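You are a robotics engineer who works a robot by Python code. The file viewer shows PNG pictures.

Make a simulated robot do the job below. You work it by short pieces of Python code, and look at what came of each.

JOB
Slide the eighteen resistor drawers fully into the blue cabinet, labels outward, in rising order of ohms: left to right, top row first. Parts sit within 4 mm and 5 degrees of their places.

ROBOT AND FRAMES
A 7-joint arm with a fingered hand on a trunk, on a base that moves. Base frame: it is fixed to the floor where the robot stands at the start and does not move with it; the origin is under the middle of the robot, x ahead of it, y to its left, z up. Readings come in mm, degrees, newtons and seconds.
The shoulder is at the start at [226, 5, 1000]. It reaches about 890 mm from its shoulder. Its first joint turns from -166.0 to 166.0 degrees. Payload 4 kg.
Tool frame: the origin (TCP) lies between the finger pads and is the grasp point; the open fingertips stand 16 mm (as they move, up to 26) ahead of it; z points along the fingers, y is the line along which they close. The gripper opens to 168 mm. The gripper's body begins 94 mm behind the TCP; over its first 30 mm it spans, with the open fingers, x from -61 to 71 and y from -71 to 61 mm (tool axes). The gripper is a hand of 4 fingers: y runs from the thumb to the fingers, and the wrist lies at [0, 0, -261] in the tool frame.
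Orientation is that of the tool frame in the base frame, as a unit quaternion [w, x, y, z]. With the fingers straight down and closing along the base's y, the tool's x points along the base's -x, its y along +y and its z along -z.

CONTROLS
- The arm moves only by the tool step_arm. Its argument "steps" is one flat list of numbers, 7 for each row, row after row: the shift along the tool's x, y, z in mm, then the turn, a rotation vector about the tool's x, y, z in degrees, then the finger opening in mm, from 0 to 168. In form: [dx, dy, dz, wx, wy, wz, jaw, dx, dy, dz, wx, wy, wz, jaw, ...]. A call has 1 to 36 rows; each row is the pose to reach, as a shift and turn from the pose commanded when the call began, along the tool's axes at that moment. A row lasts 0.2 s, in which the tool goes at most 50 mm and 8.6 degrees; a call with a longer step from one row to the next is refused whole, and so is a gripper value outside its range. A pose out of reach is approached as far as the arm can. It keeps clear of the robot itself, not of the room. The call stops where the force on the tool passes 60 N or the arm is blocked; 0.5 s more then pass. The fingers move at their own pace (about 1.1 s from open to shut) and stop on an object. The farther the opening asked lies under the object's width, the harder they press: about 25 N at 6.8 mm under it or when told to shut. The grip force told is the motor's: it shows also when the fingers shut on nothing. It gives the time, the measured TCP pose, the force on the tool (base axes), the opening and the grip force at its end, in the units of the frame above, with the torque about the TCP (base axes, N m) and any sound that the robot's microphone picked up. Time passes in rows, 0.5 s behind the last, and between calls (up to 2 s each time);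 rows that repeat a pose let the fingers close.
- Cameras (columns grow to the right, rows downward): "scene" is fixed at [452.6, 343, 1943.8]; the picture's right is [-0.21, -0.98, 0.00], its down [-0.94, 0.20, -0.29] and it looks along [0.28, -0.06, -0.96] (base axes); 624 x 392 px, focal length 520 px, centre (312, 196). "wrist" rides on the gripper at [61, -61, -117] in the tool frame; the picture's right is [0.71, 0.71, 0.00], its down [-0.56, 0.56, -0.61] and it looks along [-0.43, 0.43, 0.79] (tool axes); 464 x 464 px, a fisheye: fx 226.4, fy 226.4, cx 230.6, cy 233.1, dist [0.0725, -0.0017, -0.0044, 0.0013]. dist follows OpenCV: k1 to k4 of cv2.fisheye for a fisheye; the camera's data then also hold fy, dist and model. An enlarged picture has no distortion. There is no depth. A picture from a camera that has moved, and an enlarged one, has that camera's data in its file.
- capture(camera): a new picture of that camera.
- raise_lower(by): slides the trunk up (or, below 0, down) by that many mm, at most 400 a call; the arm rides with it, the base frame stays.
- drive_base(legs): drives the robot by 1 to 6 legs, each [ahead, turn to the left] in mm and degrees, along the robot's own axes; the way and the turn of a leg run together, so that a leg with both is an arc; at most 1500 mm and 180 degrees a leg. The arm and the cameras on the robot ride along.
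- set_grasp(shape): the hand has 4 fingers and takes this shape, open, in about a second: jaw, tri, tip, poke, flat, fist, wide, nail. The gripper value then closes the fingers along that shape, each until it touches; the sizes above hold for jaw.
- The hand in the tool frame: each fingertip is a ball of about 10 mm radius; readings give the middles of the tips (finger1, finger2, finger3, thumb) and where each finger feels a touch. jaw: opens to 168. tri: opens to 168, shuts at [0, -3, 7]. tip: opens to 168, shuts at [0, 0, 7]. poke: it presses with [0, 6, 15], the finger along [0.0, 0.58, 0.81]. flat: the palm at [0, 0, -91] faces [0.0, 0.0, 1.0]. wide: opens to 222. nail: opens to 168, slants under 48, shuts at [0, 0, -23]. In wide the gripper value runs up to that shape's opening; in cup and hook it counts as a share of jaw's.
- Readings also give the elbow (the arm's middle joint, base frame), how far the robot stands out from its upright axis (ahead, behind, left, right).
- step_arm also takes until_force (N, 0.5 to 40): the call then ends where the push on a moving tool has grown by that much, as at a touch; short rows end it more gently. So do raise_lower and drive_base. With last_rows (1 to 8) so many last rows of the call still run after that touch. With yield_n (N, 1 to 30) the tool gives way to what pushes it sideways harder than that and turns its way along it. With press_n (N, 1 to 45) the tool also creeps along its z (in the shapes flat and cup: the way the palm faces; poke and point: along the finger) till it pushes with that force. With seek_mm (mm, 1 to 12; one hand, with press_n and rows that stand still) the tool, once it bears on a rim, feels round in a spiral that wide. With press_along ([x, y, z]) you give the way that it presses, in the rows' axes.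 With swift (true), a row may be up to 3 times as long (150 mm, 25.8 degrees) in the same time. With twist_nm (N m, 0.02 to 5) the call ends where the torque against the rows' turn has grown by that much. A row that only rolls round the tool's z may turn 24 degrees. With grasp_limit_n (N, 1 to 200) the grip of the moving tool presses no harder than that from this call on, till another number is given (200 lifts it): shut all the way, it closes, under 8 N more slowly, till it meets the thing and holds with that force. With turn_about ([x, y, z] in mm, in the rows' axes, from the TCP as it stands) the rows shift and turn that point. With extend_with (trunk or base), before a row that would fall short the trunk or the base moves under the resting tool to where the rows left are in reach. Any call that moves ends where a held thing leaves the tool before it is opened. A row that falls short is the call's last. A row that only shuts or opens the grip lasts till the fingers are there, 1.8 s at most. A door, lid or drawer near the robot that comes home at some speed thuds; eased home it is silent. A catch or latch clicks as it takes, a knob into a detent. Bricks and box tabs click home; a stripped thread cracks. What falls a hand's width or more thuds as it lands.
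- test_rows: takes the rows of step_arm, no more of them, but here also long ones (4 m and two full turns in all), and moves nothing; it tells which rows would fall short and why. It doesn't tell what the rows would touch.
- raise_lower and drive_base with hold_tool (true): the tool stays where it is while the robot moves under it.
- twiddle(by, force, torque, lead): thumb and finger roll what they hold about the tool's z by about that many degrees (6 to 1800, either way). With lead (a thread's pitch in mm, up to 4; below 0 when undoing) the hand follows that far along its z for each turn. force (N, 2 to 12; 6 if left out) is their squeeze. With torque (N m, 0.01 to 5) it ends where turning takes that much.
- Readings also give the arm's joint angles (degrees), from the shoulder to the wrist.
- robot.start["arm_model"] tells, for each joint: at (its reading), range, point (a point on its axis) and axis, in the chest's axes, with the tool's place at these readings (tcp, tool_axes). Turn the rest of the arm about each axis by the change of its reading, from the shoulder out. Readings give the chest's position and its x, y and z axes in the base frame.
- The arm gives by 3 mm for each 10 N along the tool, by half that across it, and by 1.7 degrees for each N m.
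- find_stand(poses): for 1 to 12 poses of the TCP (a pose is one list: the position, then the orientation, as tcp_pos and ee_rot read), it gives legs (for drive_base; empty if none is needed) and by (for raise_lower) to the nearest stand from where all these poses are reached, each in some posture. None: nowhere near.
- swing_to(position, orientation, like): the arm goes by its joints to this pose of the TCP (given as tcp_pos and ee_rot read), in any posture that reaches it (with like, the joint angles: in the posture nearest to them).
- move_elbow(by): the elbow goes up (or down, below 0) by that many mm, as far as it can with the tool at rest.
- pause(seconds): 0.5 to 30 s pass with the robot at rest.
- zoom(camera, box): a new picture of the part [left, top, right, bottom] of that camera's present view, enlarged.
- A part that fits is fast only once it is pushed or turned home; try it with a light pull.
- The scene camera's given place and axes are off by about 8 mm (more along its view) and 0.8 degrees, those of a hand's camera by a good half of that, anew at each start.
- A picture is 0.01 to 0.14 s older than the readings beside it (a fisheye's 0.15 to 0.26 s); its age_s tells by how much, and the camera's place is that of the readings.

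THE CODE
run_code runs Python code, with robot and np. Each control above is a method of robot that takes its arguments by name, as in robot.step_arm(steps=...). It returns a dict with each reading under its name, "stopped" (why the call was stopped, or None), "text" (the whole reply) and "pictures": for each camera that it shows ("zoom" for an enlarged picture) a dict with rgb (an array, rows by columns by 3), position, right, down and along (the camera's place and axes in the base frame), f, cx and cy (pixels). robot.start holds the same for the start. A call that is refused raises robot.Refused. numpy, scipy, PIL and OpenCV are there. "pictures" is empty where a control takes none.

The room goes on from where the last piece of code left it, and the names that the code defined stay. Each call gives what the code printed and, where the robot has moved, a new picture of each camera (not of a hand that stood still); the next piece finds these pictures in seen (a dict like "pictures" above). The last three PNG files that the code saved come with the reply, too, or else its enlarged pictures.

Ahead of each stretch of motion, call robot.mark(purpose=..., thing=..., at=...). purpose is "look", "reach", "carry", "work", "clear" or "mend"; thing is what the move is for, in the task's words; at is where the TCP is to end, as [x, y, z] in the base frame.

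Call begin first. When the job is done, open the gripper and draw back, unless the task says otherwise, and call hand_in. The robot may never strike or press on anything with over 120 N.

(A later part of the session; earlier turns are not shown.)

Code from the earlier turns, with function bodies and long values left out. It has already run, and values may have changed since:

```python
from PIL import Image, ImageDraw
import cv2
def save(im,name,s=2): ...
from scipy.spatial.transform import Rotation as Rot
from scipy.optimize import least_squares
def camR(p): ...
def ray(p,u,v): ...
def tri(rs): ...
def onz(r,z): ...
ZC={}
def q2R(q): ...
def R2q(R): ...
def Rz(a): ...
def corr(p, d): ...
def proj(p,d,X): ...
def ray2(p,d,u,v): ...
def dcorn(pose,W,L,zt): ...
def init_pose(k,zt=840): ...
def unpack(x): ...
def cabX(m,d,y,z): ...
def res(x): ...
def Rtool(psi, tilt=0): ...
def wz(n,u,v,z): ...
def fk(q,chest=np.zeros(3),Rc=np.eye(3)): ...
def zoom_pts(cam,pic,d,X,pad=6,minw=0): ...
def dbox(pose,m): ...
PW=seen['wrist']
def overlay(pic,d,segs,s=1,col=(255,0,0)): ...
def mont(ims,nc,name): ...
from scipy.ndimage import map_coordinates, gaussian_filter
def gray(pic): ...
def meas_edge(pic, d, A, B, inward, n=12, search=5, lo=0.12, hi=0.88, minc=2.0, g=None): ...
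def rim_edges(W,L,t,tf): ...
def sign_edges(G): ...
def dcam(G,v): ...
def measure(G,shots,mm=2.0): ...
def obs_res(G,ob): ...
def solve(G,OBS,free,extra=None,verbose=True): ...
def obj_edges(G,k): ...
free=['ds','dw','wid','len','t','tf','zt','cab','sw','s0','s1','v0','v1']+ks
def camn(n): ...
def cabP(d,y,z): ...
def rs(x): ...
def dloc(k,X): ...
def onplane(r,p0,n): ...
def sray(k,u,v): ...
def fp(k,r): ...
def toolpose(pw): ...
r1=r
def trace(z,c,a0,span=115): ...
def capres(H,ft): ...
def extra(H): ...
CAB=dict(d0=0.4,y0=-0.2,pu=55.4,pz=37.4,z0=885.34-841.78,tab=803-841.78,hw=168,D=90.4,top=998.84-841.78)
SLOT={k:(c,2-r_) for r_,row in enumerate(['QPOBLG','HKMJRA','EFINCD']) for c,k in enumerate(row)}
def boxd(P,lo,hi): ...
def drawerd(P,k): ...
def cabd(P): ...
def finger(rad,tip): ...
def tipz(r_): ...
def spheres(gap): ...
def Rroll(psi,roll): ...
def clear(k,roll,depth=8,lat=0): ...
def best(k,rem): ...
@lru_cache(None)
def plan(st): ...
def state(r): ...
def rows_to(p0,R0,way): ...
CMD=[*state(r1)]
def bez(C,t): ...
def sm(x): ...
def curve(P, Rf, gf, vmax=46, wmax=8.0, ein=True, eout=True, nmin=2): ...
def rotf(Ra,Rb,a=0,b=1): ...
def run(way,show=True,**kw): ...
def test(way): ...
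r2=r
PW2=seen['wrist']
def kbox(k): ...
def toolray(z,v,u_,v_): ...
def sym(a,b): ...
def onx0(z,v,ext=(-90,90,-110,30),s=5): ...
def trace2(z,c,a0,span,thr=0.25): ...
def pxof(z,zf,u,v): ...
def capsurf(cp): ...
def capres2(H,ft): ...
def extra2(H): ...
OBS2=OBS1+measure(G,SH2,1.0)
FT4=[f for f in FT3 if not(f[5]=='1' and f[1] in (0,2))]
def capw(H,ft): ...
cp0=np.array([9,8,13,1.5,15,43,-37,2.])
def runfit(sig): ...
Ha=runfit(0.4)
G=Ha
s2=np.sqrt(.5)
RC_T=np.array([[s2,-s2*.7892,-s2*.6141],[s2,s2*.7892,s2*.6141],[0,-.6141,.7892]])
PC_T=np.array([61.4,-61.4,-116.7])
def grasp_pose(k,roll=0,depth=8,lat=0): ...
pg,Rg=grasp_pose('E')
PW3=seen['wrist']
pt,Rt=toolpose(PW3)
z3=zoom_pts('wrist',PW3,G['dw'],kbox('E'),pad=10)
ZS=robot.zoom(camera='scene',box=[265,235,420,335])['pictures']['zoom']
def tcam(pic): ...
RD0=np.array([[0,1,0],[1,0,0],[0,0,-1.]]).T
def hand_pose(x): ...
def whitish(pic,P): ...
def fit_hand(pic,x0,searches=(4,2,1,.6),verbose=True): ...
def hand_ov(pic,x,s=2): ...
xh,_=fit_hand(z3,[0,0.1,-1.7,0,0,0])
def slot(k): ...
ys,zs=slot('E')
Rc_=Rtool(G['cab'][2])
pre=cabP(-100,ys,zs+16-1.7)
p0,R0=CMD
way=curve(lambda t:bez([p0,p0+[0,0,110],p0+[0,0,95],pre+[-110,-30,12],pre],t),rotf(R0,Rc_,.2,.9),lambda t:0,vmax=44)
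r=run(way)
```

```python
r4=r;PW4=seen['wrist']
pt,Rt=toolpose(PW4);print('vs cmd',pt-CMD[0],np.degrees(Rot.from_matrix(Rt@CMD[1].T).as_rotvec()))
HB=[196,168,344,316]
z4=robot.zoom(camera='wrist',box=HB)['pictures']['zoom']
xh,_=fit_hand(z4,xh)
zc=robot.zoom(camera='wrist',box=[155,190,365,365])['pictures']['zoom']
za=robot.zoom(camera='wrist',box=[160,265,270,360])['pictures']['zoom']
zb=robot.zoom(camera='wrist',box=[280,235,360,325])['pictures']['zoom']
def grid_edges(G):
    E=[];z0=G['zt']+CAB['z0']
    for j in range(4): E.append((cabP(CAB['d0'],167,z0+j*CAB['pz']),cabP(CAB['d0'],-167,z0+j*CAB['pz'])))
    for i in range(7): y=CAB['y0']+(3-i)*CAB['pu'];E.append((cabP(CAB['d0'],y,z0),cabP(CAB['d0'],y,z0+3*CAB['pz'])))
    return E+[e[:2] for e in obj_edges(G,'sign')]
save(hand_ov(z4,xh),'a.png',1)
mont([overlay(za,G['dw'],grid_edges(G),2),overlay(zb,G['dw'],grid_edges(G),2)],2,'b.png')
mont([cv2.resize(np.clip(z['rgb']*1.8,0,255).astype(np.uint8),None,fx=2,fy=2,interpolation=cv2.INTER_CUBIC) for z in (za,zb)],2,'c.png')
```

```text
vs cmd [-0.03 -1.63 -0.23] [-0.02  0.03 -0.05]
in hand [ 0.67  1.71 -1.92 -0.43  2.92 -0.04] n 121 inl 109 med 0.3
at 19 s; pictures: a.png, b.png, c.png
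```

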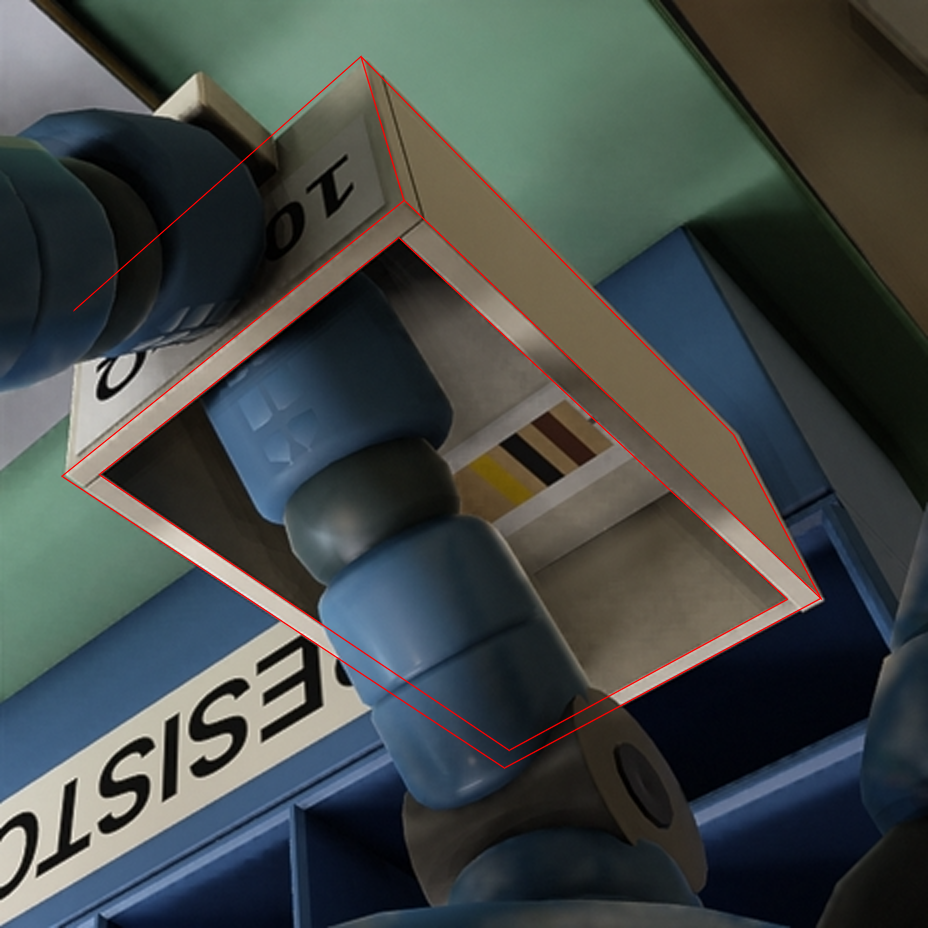

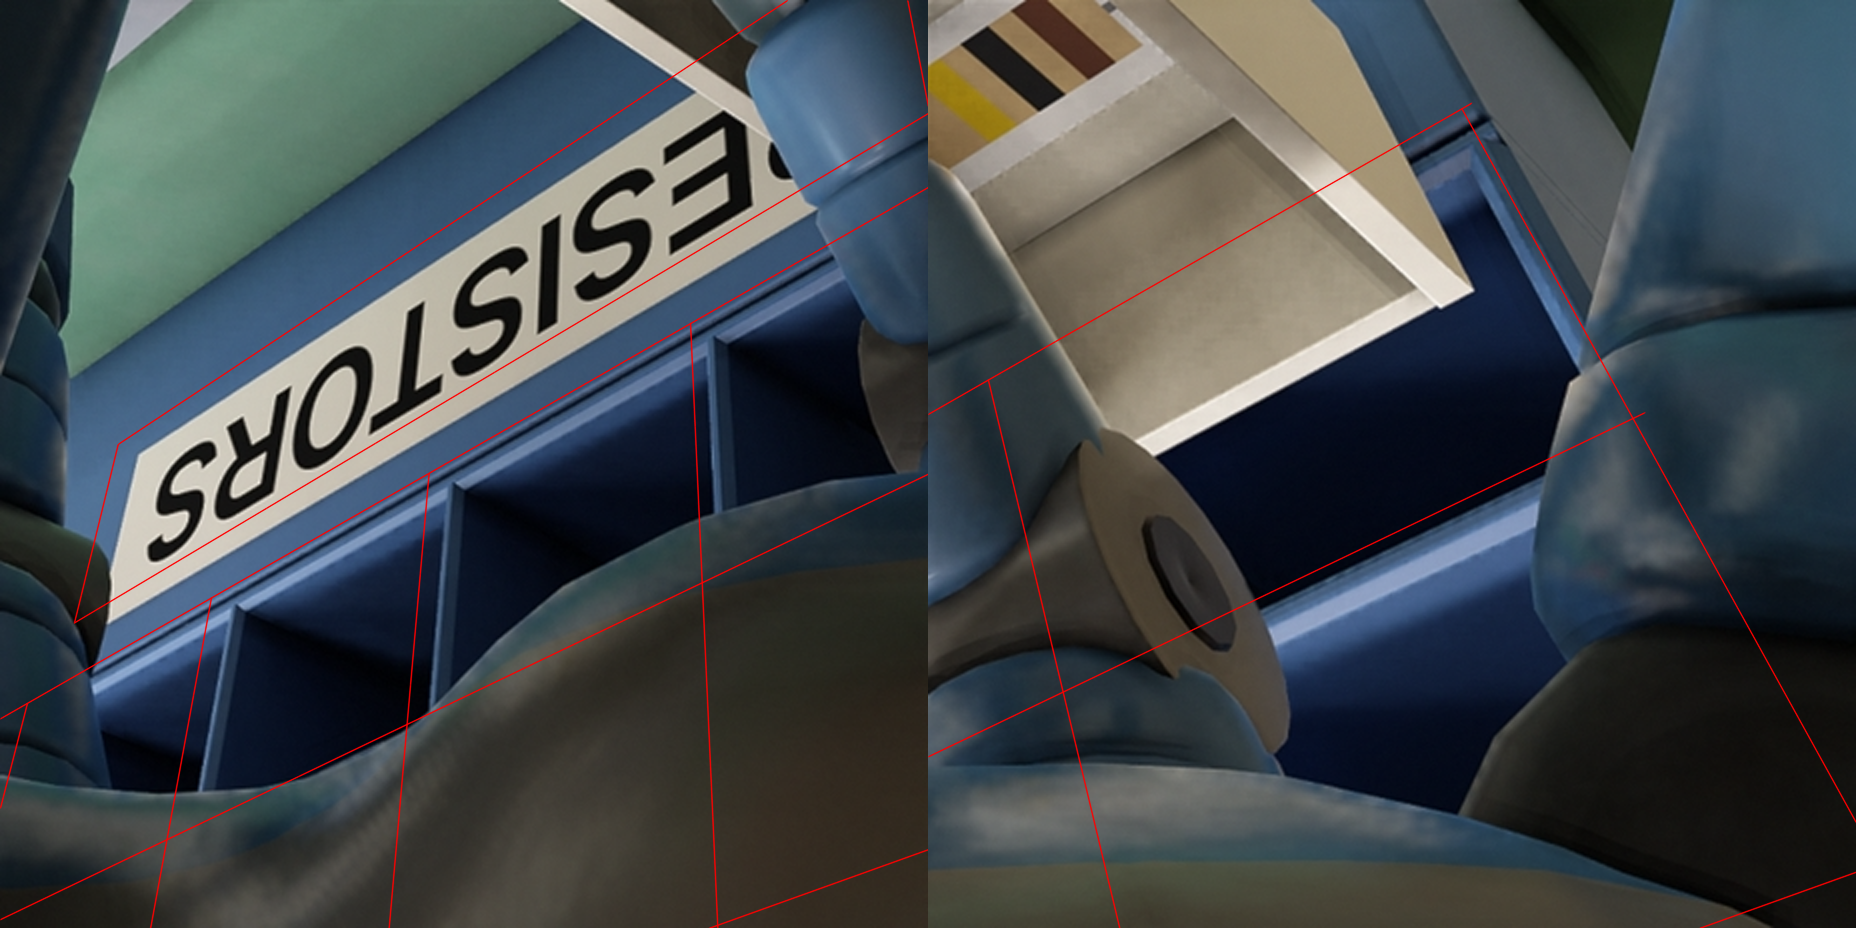

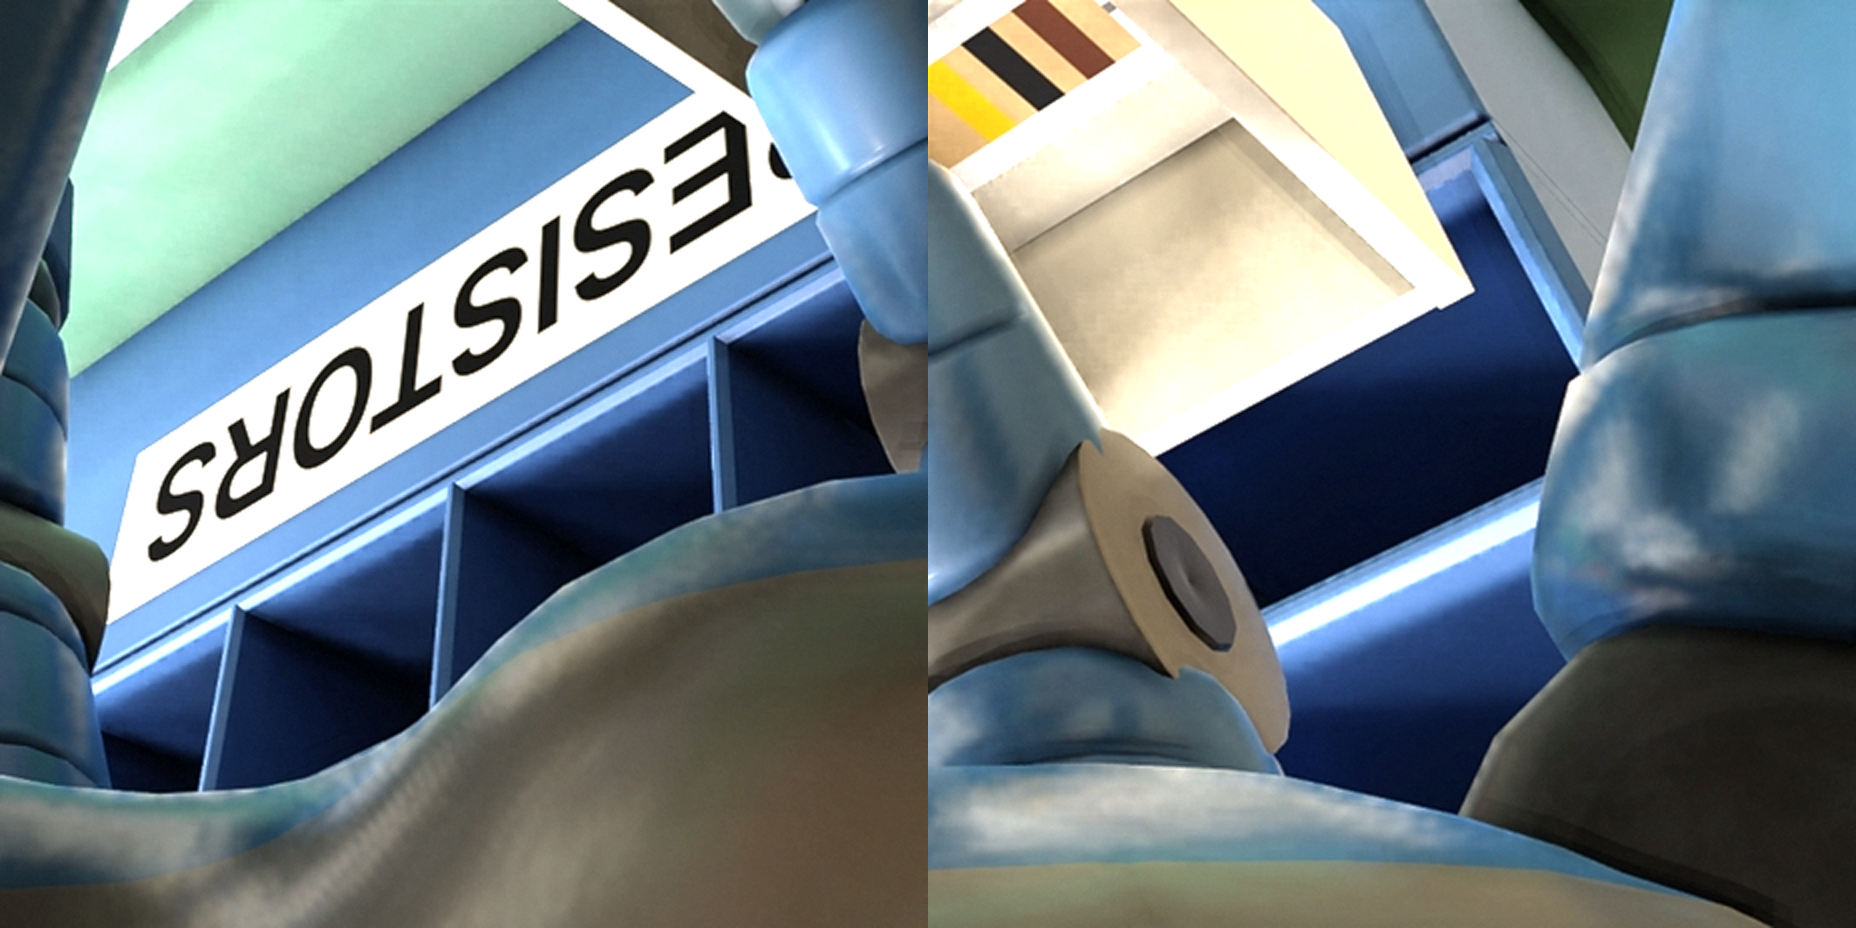

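```python
SV=np.array([.7,.7,.7,.06,.06,.12])
zn=zoom_pts('wrist',PW4,G['dw'],kbox('J'),pad=8)
SH4=[(za,'4','sign'),(z4,'4','sign'),(zn,'4','J')]
# hand-picked start for the sign in this view
def rs(v):
    d=G['dw']+v;r=[]
    r+=list(proj(za,d,cabP(0,-G['sw'],G['s0']))[0]-np.array([138,456])/2)
    for q,zz in (((690,95),'s0'),((400,286),'s0'),((112,622),'s1'),((815,212),'s1')):
        a,b=proj(za,d,np.array([cabP(0,-100,G[zz]),cabP(0,100,G[zz])]));t=(b-a)/np.linalg.norm(b-a);w=np.array(q)/2-a;r.append(t[0]*w[1]-t[1]*w[0])
    return np.r_[r,v/[3,3,3,.15,.15,.15]]
v4=least_squares(rs,np.zeros(6)).x;print(v4,camR(za)@v4[:3])
H=dict(G);H['v4']=v4
def exc(H):
    r_=np.concatenate([capres2(H,f) for f in FT4])/1.2
    return np.r_[r_/np.sqrt(1+np.abs(r_)),(H['cp']-cp0)/[10,2,2,1,8,4,3,4],H['co']/.4]
O4=measure(H,SH4[:2],1.2)+measure(H,SH4[2:],4)
H=solve(H,OBS2+O4,free+['v2','v4','cp','co'],exc,verbose=False)
O4=measure(H,SH4,1.0)
H=solve(H,OBS2+O4,free+['v2','v4','cp','co'],exc)
print([np.median(np.abs(obs_res(H,o))) for o in O4],[len(o[3]) for o in O4])
G=H
def rect(pics,y0,y1,z0,z1,s=8,d=0,gain=1.6):
    yy,zz=np.meshgrid(np.arange(y0,y1,-1/s),np.arange(z1,z0,-1/s));X=np.c_[0*yy.ravel()+d,yy.ravel(),0*yy.ravel()]@Rz(G['cab'][2]).T+np.c_[np.tile(G['cab'][:2],(yy.size,1)),zz.ravel()]
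    out=np.zeros(yy.shape+(3,),np.uint8)
    for z,dd in pics:
        P=proj(z,dd,X)-.5;u=P[:,0].reshape(yy.shape).astype(np.float32);v=P[:,1].reshape(yy.shape).astype(np.float32)
        im=cv2.remap(z['rgb'],u,v,cv2.INTER_CUBIC);ok=(u>0)&(v>0)&(u<z['rgb'].shape[1]-1)&(v<z['rgb'].shape[0]-1);out[ok]=im[ok]
    out=np.clip(out*gain,0,255).astype(np.uint8)
    for y in range(int(y1)//10*10+10,int(y0)+1,10): cv2.line(out,(int((y0-y)*s),0),(int((y0-y)*s),12),(255,255,0),1);cv2.putText(out,str(y),(int((y0-y)*s)-10,24),0,.4,(255,255,0),1)
    for y in range(int(z0)//5*5+5,int(z1),5): cv2.line(out,(0,int((z1-y)*s)),(12,int((z1-y)*s)),(255,255,0),1);cv2.putText(out,str(y),(14,int((z1-y)*s)+4),0,.4,(255,255,0),1)
    return out
d4=dcam(G,'4')
Image.fromarray(np.vstack([rect([(zc,d4),(z4,d4),(za,d4),(zb,d4)],180,-40,860,930),rect([(ZC['c0'],G['ds']),(ZC['c1'],G['ds'])],180,-40,860,930)])).save('a.png')
```

```text
[-3.13 -2.77 -1.78  0.03 -0.06 -0.03] [-4.51 -0.44 -0.29]
n 3104 median 0.4451223842578913
ds [-2.25  5.5  -5.02 -0.25 -1.    0.22] [0.77 0.92 1.01 0.05 0.04 0.06]
dw [ 0.67  2.56  9.14 -0.43 -0.19 -0.1 ] [0.46 0.62 0.77 0.04 0.06 0.07]
wid 50.19 0.06
len 84.9 0.1
t 3.07 0.01
tf 2.9 0.03
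zt 836.36 1.0
cab [899.44 568.33   6.83] [0.57 0.47 0.07]
sw 100.27 0.14
s0 833.13 1.02
s1 869.24 1.0
v0 [ 0.59  0.14  0.45 -0.01  0.   -0.11] [0.51 0.44 0.48 0.04 0.04 0.06]
v1 [ 0.11  1.    0.89 -0.02 -0.02 -0.04] [0.44 0.47 0.4  0.04 0.04 0.06]
v2 [ 0.24  0.46  0.84 -0.03  0.09  0.23] [0.45 0.43 0.45 0.05 0.05 0.07]
v4 [-0.89 -1.4  -1.9   0.05 -0.08 -0.09] [0.53 0.48 0.43 0.05 0.05 0.07]
cp [ 10.43   8.34  12.74   0.88  17.41  44.08 -37.24   0.67] [1.43 1.86 0.51 0.56 3.57 3.95 2.92 0.43]
co [ 0.48 -0.21 -0.48 -0.02 -0.41  0.19] [0.34 0.39 0.37 0.4  0.38 0.39]
[np.float64(0.29698745731778764), np.float64(0.5049360522578128), np.float64(0.5004533104559241)] [48, 28, 64]
at 19 s; pictures: a.png
```

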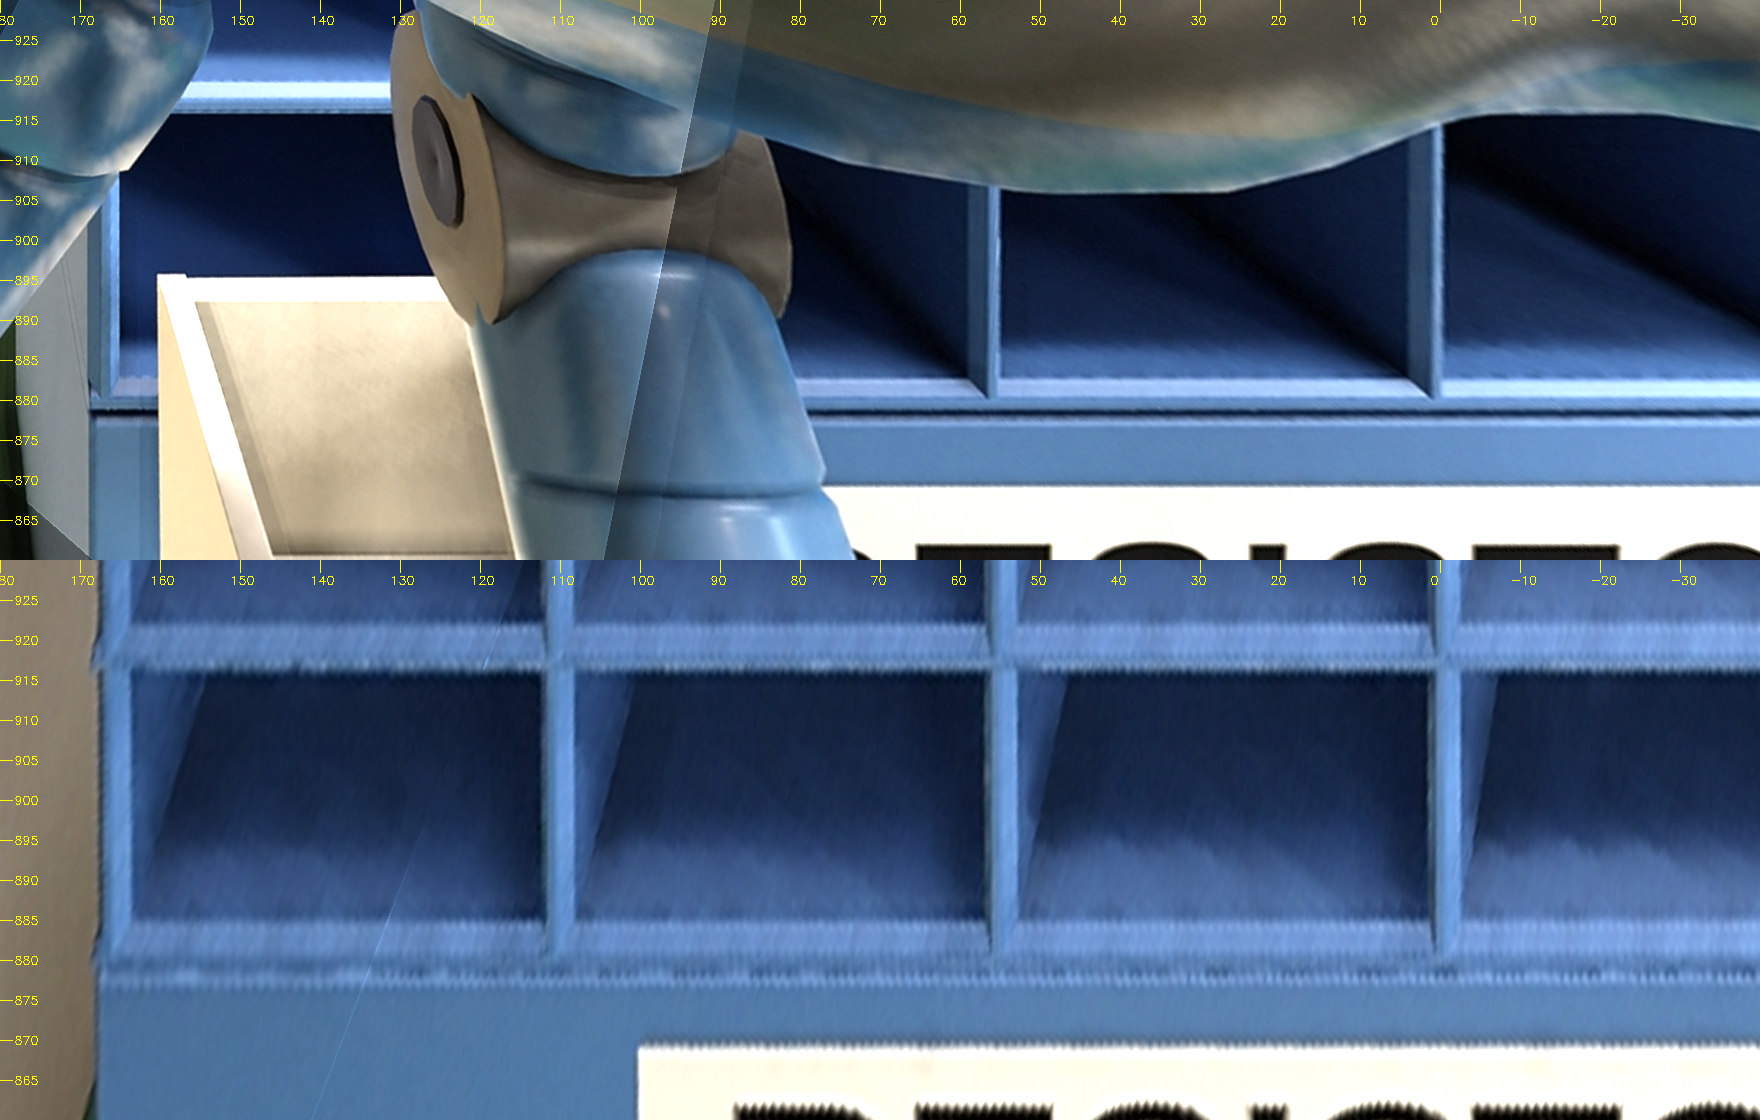

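```python
CAB.update(y0=0.1,pu=55.5,pz=37.5,z0=879.5-G['zt'])
MNT=(PC_T+RC_T@G['dw'][:3],RC_T@Rot.from_rotvec(np.radians(G['dw'][3:])).as_matrix())
def true_tool(pic,d):
    o,Rc=corr(pic,d);R=Rc@MNT[1].T;return o-R@MNT[0],R
xh,_=fit_hand(z4,xh)
for q in [(645,785)]:
    o,d=ray2(tcam(z4),G['dw'],q[0]/2,q[1]/2);print('knee',onplane((o,d),np.array([11.,0,0]),np.array([1.,0,0])))
pa,Ra=true_tool(z4,d4);print('true-cmd',pa-CMD[0],np.degrees(Rot.from_matrix(Ra@CMD[1].T).as_rotvec()))
def incab(X): return (X-np.r_[G['cab'][:2],0])@Rz(G['cab'][2])
o,R=hand_pose(xh);print('back centre now',incab(pa+Ra@(o+R@np.array([85,0,-16]))),'slot',slot('E'))
def ins_pose(k,xh,ins,dp,dR,dz=0.2):
    # commanded tool pose that has the drawer level and 'ins' mm into its cell
    o,R=hand_pose(xh);ys,zs=slot(k);Rt=Rz(G['cab'][2])@R.T
    pt=cabP(ins,ys,zs+dz)-Rt@(o+R@np.array([G['len'],0,-16]))
    return pt-dp,dR.T@Rt
dp,dR=pa-CMD[0],Ra@CMD[1].T
pA,RA=ins_pose('E',xh,-7,dp,dR);pB,_=ins_pose('E',xh,25,dp,dR)
print(CMD[0],pA,pB)
p0,R0=CMD
way=[(p0+(pA-p0)*.6,rotf(R0,RA)(.6),0),(pA,RA,0)]+[(pA+(pB-pA)*t,RA,0) for t in np.linspace(0,1,8)[1:]]
robot.mark(purpose='carry',thing='100 kΩ drawer',at=[float(v) for v in pB])
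r=run(way,until_force=3); print(r['text'])
```

```text
in hand [ 1.02  1.   -1.46 -0.51  2.92 -0.27] n 121 inl 109 med 0.31
knee [ 11.    49.64 -35.88]
true-cmd [-2.57 -1.02  0.34] [-0.08  0.15 -0.03]
back centre now [-20.23 139.01 895.17] slot (138.85, np.float64(898.25))
[781.05 694.19 913.91] [793.45 695.18 912.59] [825.22 698.98 912.59]
t 21.2 stop None tcp [824.9 698.5 912.2] err [-0.32 -0.48 -0.39] [-0.12  0.28 -0.24] F [-0.5, 0.4, -1.2] gap 0.0 11.8 q [9.1, -45.0, 54.1, 49.0, 4.5, 74.2, 30.7] [('touch', [None, [-0.5, 2.7, 5.8], None, [0.2, -0.7, 6.8]]), ("joints allow a turn about the tool's z of", [220.0, -200.0])]
t: 21.2
tcp_pos: [824.9, 698.5, 912.2]
ee_rot: [0.013, 0.663, 0.748, 0.021]
ft_force: [-0.5, 0.4, -1.2]
wrist_torque: [-0.02, -0.02, 0.03]
finger_gap: 0.0
finger_force: 11.8
shape: tip
fingertips: [[96.9, -0.5, 4.7], [0.5, 9.5, 5.5], [-97.3, -0.5, 4.9], [-0.1, -7.5, 5.8]]
touch: [-, [-0.5, 2.7, 5.8], -, [0.2, -0.7, 6.8]]
joint angles: [9.1, -45.0, 54.1, 49.0, 4.5, 74.2, 30.7]
elbow: [594.6, 508.3, 1204.6]
joints allow a turn about the tool's z of: [220.0, -200.0]
trunk travel left (down, up): [-564.0, 26.0]
robot x, y, heading: [193.5, 351.5, 6.0]
stands out: [722.0, 262.0, 387.0, 267.0]
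chest position: [196.5, 353.1, 1078.4]
chest axes: [[0.9944, 0.1061, -0.0002], [-0.1061, 0.9944, -0.0001], [0.0002, 0.0002, 1.0]]
at 21 s; pictures: scene, wrist
```

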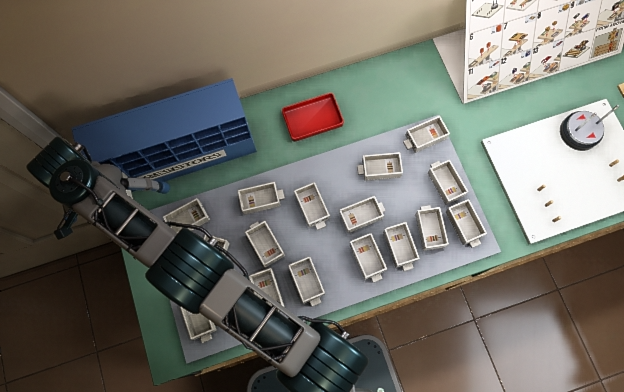

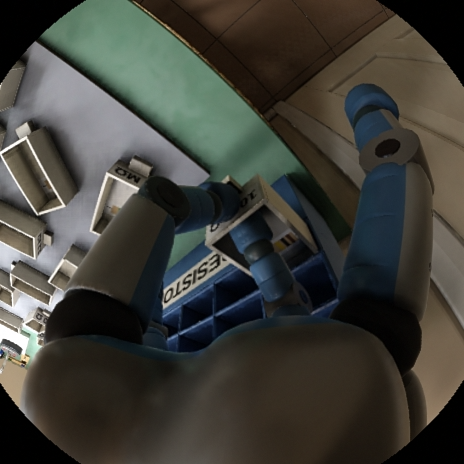

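```python
r5=r;PW5=seen['wrist']
z5=robot.zoom(camera='wrist',box=HB)['pictures']['zoom']
za5=robot.zoom(camera='wrist',box=[150,215,270,350])['pictures']['zoom']
zb5=robot.zoom(camera='wrist',box=[255,230,355,330])['pictures']['zoom']
pt,Rt=toolpose(PW5);print('vs cmd',pt-CMD[0],np.degrees(Rot.from_matrix(Rt@CMD[1].T).as_rotvec()))
x5,_=fit_hand(z5,xh,searches=(1.5,1,.6))
mont([hand_ov(z5,x5),cv2.resize(np.clip(zb5['rgb']*1.6,0,255).astype(np.uint8),None,fx=2,fy=2,interpolation=cv2.INTER_CUBIC)],2,'a.png')
Image.fromarray(rect([(z5,d4),(za5,d4),(zb5,d4)],180,-40,820,960)).save('b.png')
```

```text
vs cmd [ 1.26 -1.81  0.19] [-0.09  0.05 -0.19]
in hand [ 1.93 -0.26 -3.95  2.66  0.49  1.03] n 72 inl 64 med 0.12
at 21 s; pictures: a.png, b.png
```

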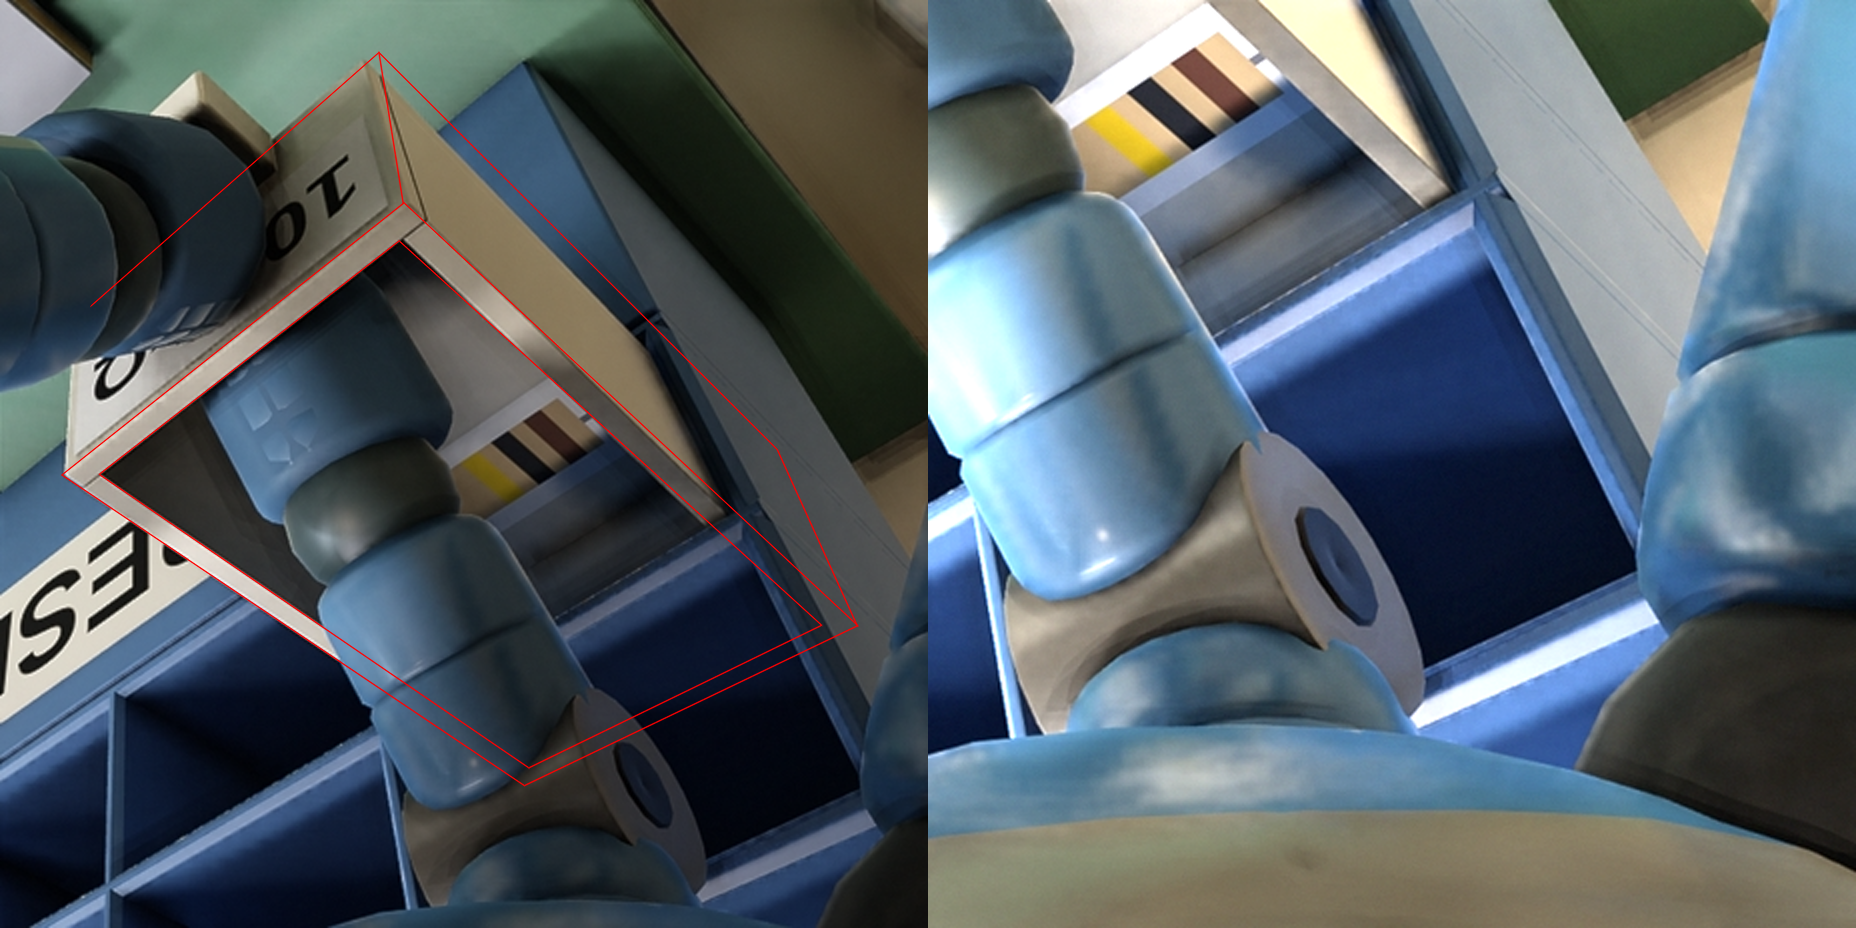

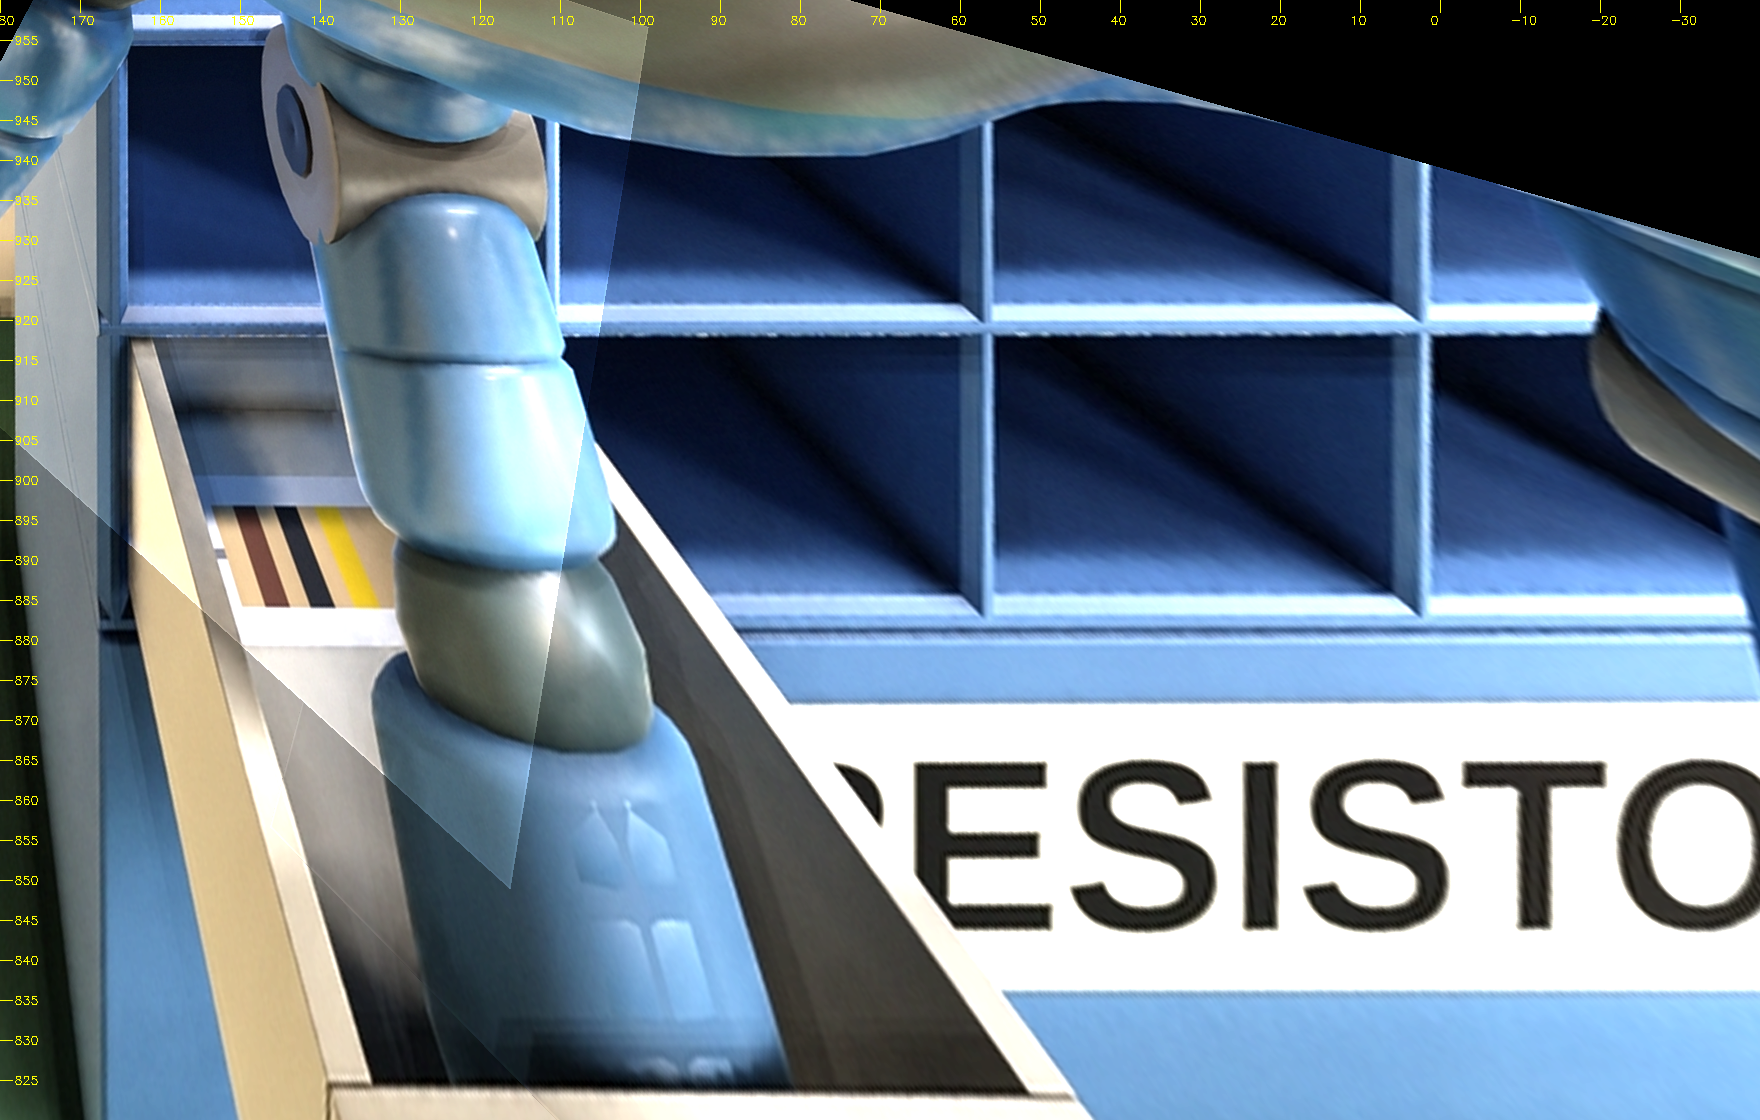

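```python
ex_,ey_,ez_=Rz(G['cab'][2]).T
TIP=np.array([0,93.2,6.6])
def push_pose(k,depth,R,dp,dR):
    ys,zs=slot(k);return cabP(depth,ys,zs-17.25+32-11)-(dR@R)@TIP-dp
def release_way(k,ins,dp,dR):
    p0,R0=CMD;pe=push_pose(k,ins-85-3-12-5,R0,dp,dR);D=(pe-p0)@ex_;Zd=(pe-p0)@ez_;Y=(pe-p0)@ey_
    pts=[(-1,0,10),(-2.5,1,10),(-3.5,14,10),(-9,27,10),(-35,31,25),(-68,30,65),(D+17,22,110),(D+2,Zd+15,150),(D-2,Zd+4,168),(D,Zd,168)]
    return [(p0+ex_*a+ez_*b+ey_*Y*sm((i-3)/5),R0,g) for i,(a,b,g) in enumerate(pts)]
way=release_way('E',25,dp,dR);print(np.array([incab(w[0]) for w in way]),test(way))
robot.mark(purpose='reach',thing='front of the 100 kΩ drawer',at=[float(v) for v in way[-1][0]])
r=run(way); print(r['text'])
```

```text
[[ -59.15  138.55  912.59]
 [ -60.65  138.55  913.59]
 [ -61.65  138.55  926.59]
 [ -67.15  138.55  939.59]
 [ -93.15  138.61  943.59]
 [-126.15  138.74  942.59]
 [-153.74  138.9   934.59]
 [-168.74  139.03  918.49]
 [-172.74  139.08  907.49]
 [-170.74  139.08  903.49]] every row is in reach
fingertips at the last pose, as now bent (base frame): [[701.0, 783.0, 901.0], [723.0, 688.0, 900.0], [725.0, 590.0, 899.0], [707.0, 686.0, 899.0]]
t 23.6 stop None tcp [712.4 687.4 904. ] err [-0.96  1.29  0.51] [-0.02  0.04 -0.23] F [0.1, 0.3, 0.8] gap 164.8 0.0 q [25.5, -72.8, 41.4, 73.8, 3.9, 62.3, 42.9] [("joints allow a turn about the tool's z of", [130.0, -210.0])]
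t: 23.6
tcp_pos: [712.4, 687.4, 904.0]
ee_rot: [0.014, 0.663, 0.748, 0.023]
ft_force: [0.1, 0.3, 0.8]
wrist_torque: [0.01, 0.01, 0.0]
finger_gap: 164.8
finger_force: 0.0
shape: tip
fingertips: [[123.8, 0.3, -13.4], [0.3, 91.7, 6.7], [-124.1, 0.0, -12.5], [0.4, -90.3, 6.6]]
joint angles: [25.5, -72.8, 41.4, 73.8, 3.9, 62.3, 42.9]
elbow: [532.4, 465.4, 1255.3]
joints allow a turn about the tool's z of: [130.0, -210.0]
trunk travel left (down, up): [-564.0, 26.0]
robot x, y, heading: [193.5, 351.5, 6.0]
stands out: [654.0, 262.0, 414.0, 267.0]
chest position: [197.3, 353.2, 1080.7]
chest axes: [[0.9944, 0.1061, -0.0001], [-0.1061, 0.9944, -0.0002], [0.0001, 0.0002, 1.0]]
at 24 s; pictures: scene, wrist
```

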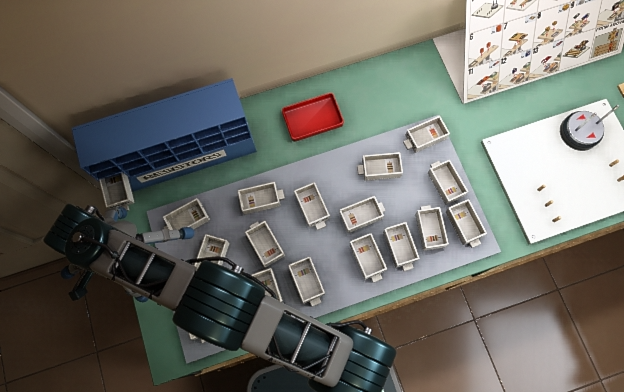

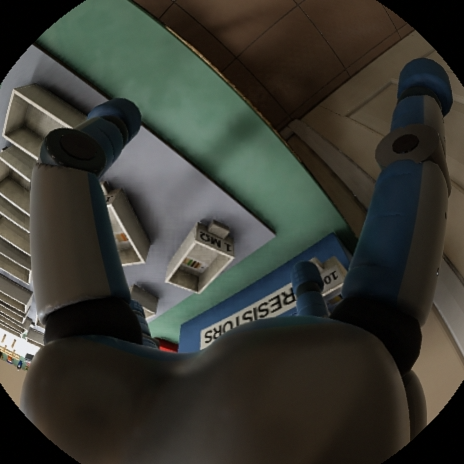

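```python
r6=r;PW6=seen['wrist']
z6=robot.zoom(camera='wrist',box=[280,235,365,320])['pictures']['zoom']
s6=robot.zoom(camera='scene',box=[75,160,165,226])['pictures']['zoom']
def fit_scene(pic,o0,R0,searches=(4,2,1),Lmax=85):
    E=rim_edges(G['wid'],G['len'],G['t'],G['tf']);x=np.zeros(6)
    def pose(x): return o0+x[:3],R0@Rot.from_rotvec(np.radians(x[3:])).as_matrix()
    for mm in searches:
        o,R=pose(x);X=[];pp=[];nn=[]
        for e,(A,B,n) in enumerate(E[:6]):
            for s,p,N,c in meas_edge(pic,G['ds'],R@A+o,R@B+o,R@n,n=16,search=max(2,mm*2.8),lo=.05,hi=.95 if e>=4 else Lmax/85,minc=3):
                X.append(A+s*(B-A));pp.append(p);nn.append(N)
        X,pp,nn=map(np.array,(X,pp,nn))
        def f(y):
            o,R=pose(y);return np.r_[((proj(pic,G['ds'],X@R.T+o)-pp)*nn).sum(1),y/[5,5,5,1,5,3]]
        x=least_squares(f,x,loss='cauchy',f_scale=1).x
    return pose(x)
ys,zs=slot('E');o,R=fit_scene(s6,cabP(-63,ys,906.5),Rz(G['cab'][2])@Rot.from_euler('y',-6,degrees=True).as_matrix(),Lmax=45)
print(incab(o),Rot.from_matrix(Rz(G['cab'][2]).T@R).as_euler('xyz',degrees=True))
E=rim_edges(G['wid'],G['len'],G['t'],G['tf'])
mont([overlay(s6,G['ds'],[(R@A+o,R@B+o) for A,B,n in E]+grid_edges(G),2),cv2.resize(np.clip(z6['rgb']*1.3,0,255).astype(np.uint8),None,fx=2,fy=2,interpolation=cv2.INTER_CUBIC)],2,'a.png')
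```

```text
[-60.11 140.72 906.56] [-0.16 -3.77 -0.45]
at 24 s; pictures: none, as the robot has not moved
```

View /workdir/runs/start0/a.png

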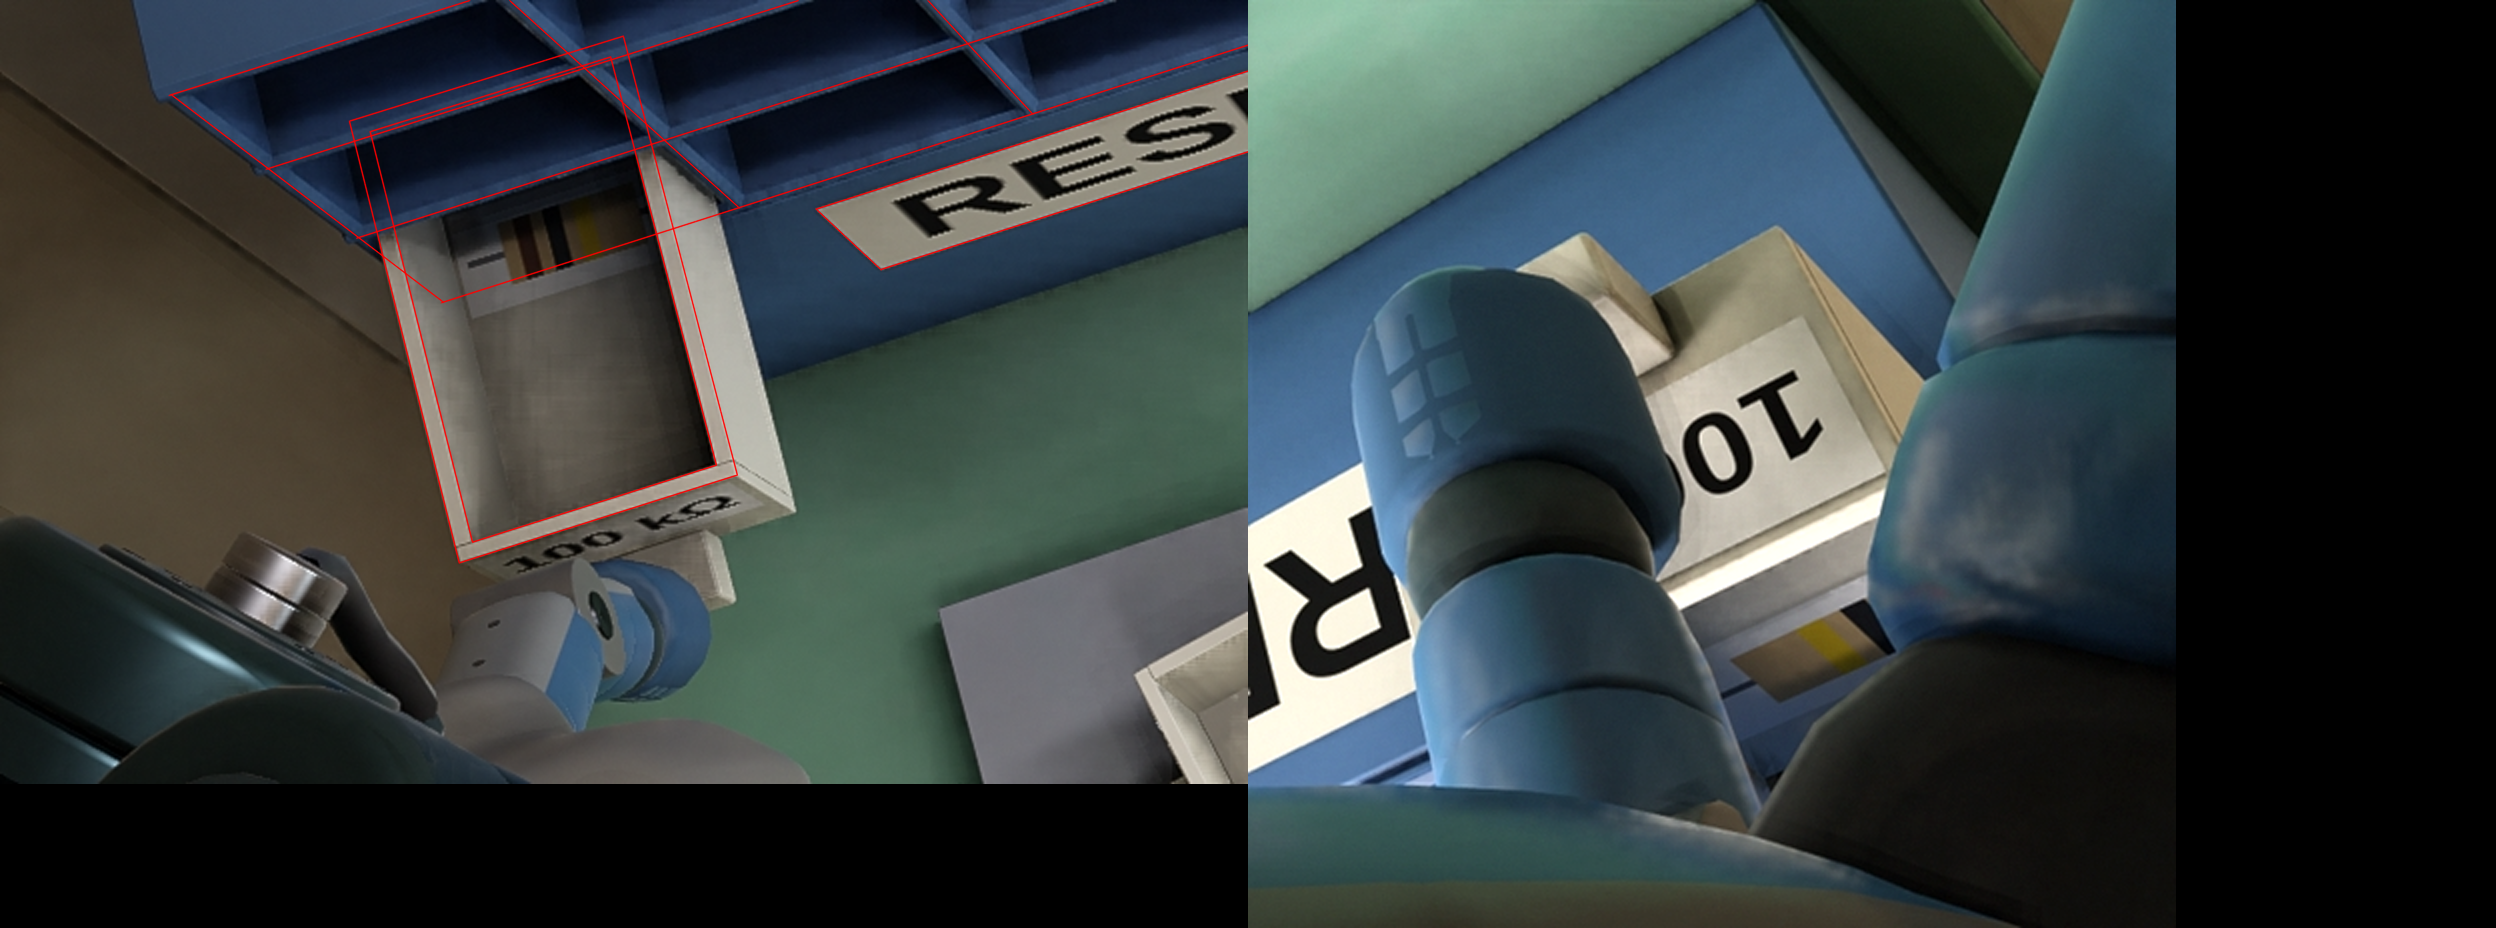

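```python
R0=CMD[1]
ds_=list(np.linspace(-80,-17,7)[1:])+list(np.arange(-15.5,-3,1.2))
way=[(push_pose('E',d,R0,dp,dR),R0,168) for d in ds_]
robot.mark(purpose='work',thing='100 kΩ drawer',at=[float(v) for v in push_pose('E',-10,R0,dp,dR)])
r=run(way,until_force=3); print(r['text'])
p,R=state(r);print('tip',incab(p+dp+R@TIP))
```

```text
t 28.0 stop stopped in row 13: the force on the tool changed by as much as was asked; the commanded pose now lies on the row's line, as far along as the tool got tcp [779.9 695.  905. ] err [-9.42 -0.22  1.51] [-0.02  0.04 -0.23] F [-0.6, -0.2, -0.8] gap 165.9 0.0 q [18.3, -59.1, 49.7, 59.2, 4.2, 68.4, 36.0] [('touch', [None, [-2.3, 100.1, 10.9], None, None]), ("joints allow a turn about the tool's z of", [130.0, -200.0]), ('stopped in row 13', "the force on the tool changed by as much as was asked; the commanded pose now lies on the row's line, as far along as the tool got")]
t: 28.0
tcp_pos: [779.9, 695.0, 905.0]
ee_rot: [0.014, 0.663, 0.748, 0.023]
ft_force: [-0.6, -0.2, -0.8]
wrist_torque: [0.02, -0.01, 0.01]
finger_gap: 165.9
finger_force: 0.0
shape: tip
fingertips: [[123.8, 0.3, -13.4], [-0.1, 92.9, 5.7], [-124.1, 0.0, -12.5], [0.2, -93.8, 6.8]]
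touch: [-, [-2.3, 100.1, 10.9], -, -]
joint angles: [18.3, -59.1, 49.7, 59.2, 4.2, 68.4, 36.0]
elbow: [570.0, 487.4, 1225.5]
joints allow a turn about the tool's z of: [130.0, -200.0]
trunk travel left (down, up): [-565.0, 25.0]
robot x, y, heading: [193.5, 351.5, 6.0]
stands out: [723.0, 262.0, 415.0, 267.0]
chest position: [197.2, 353.1, 1081.1]
chest axes: [[0.9943, 0.1062, 0.0], [-0.1062, 0.9943, -0.0001], [0.0, 0.0001, 1.0]]
stopped in row 13: the force on the tool changed by as much as was asked; the commanded pose now lies on the row's line, as far along as the tool got
tip [-12.87 139.42 903.69]
at 28 s; pictures: scene, wrist
```

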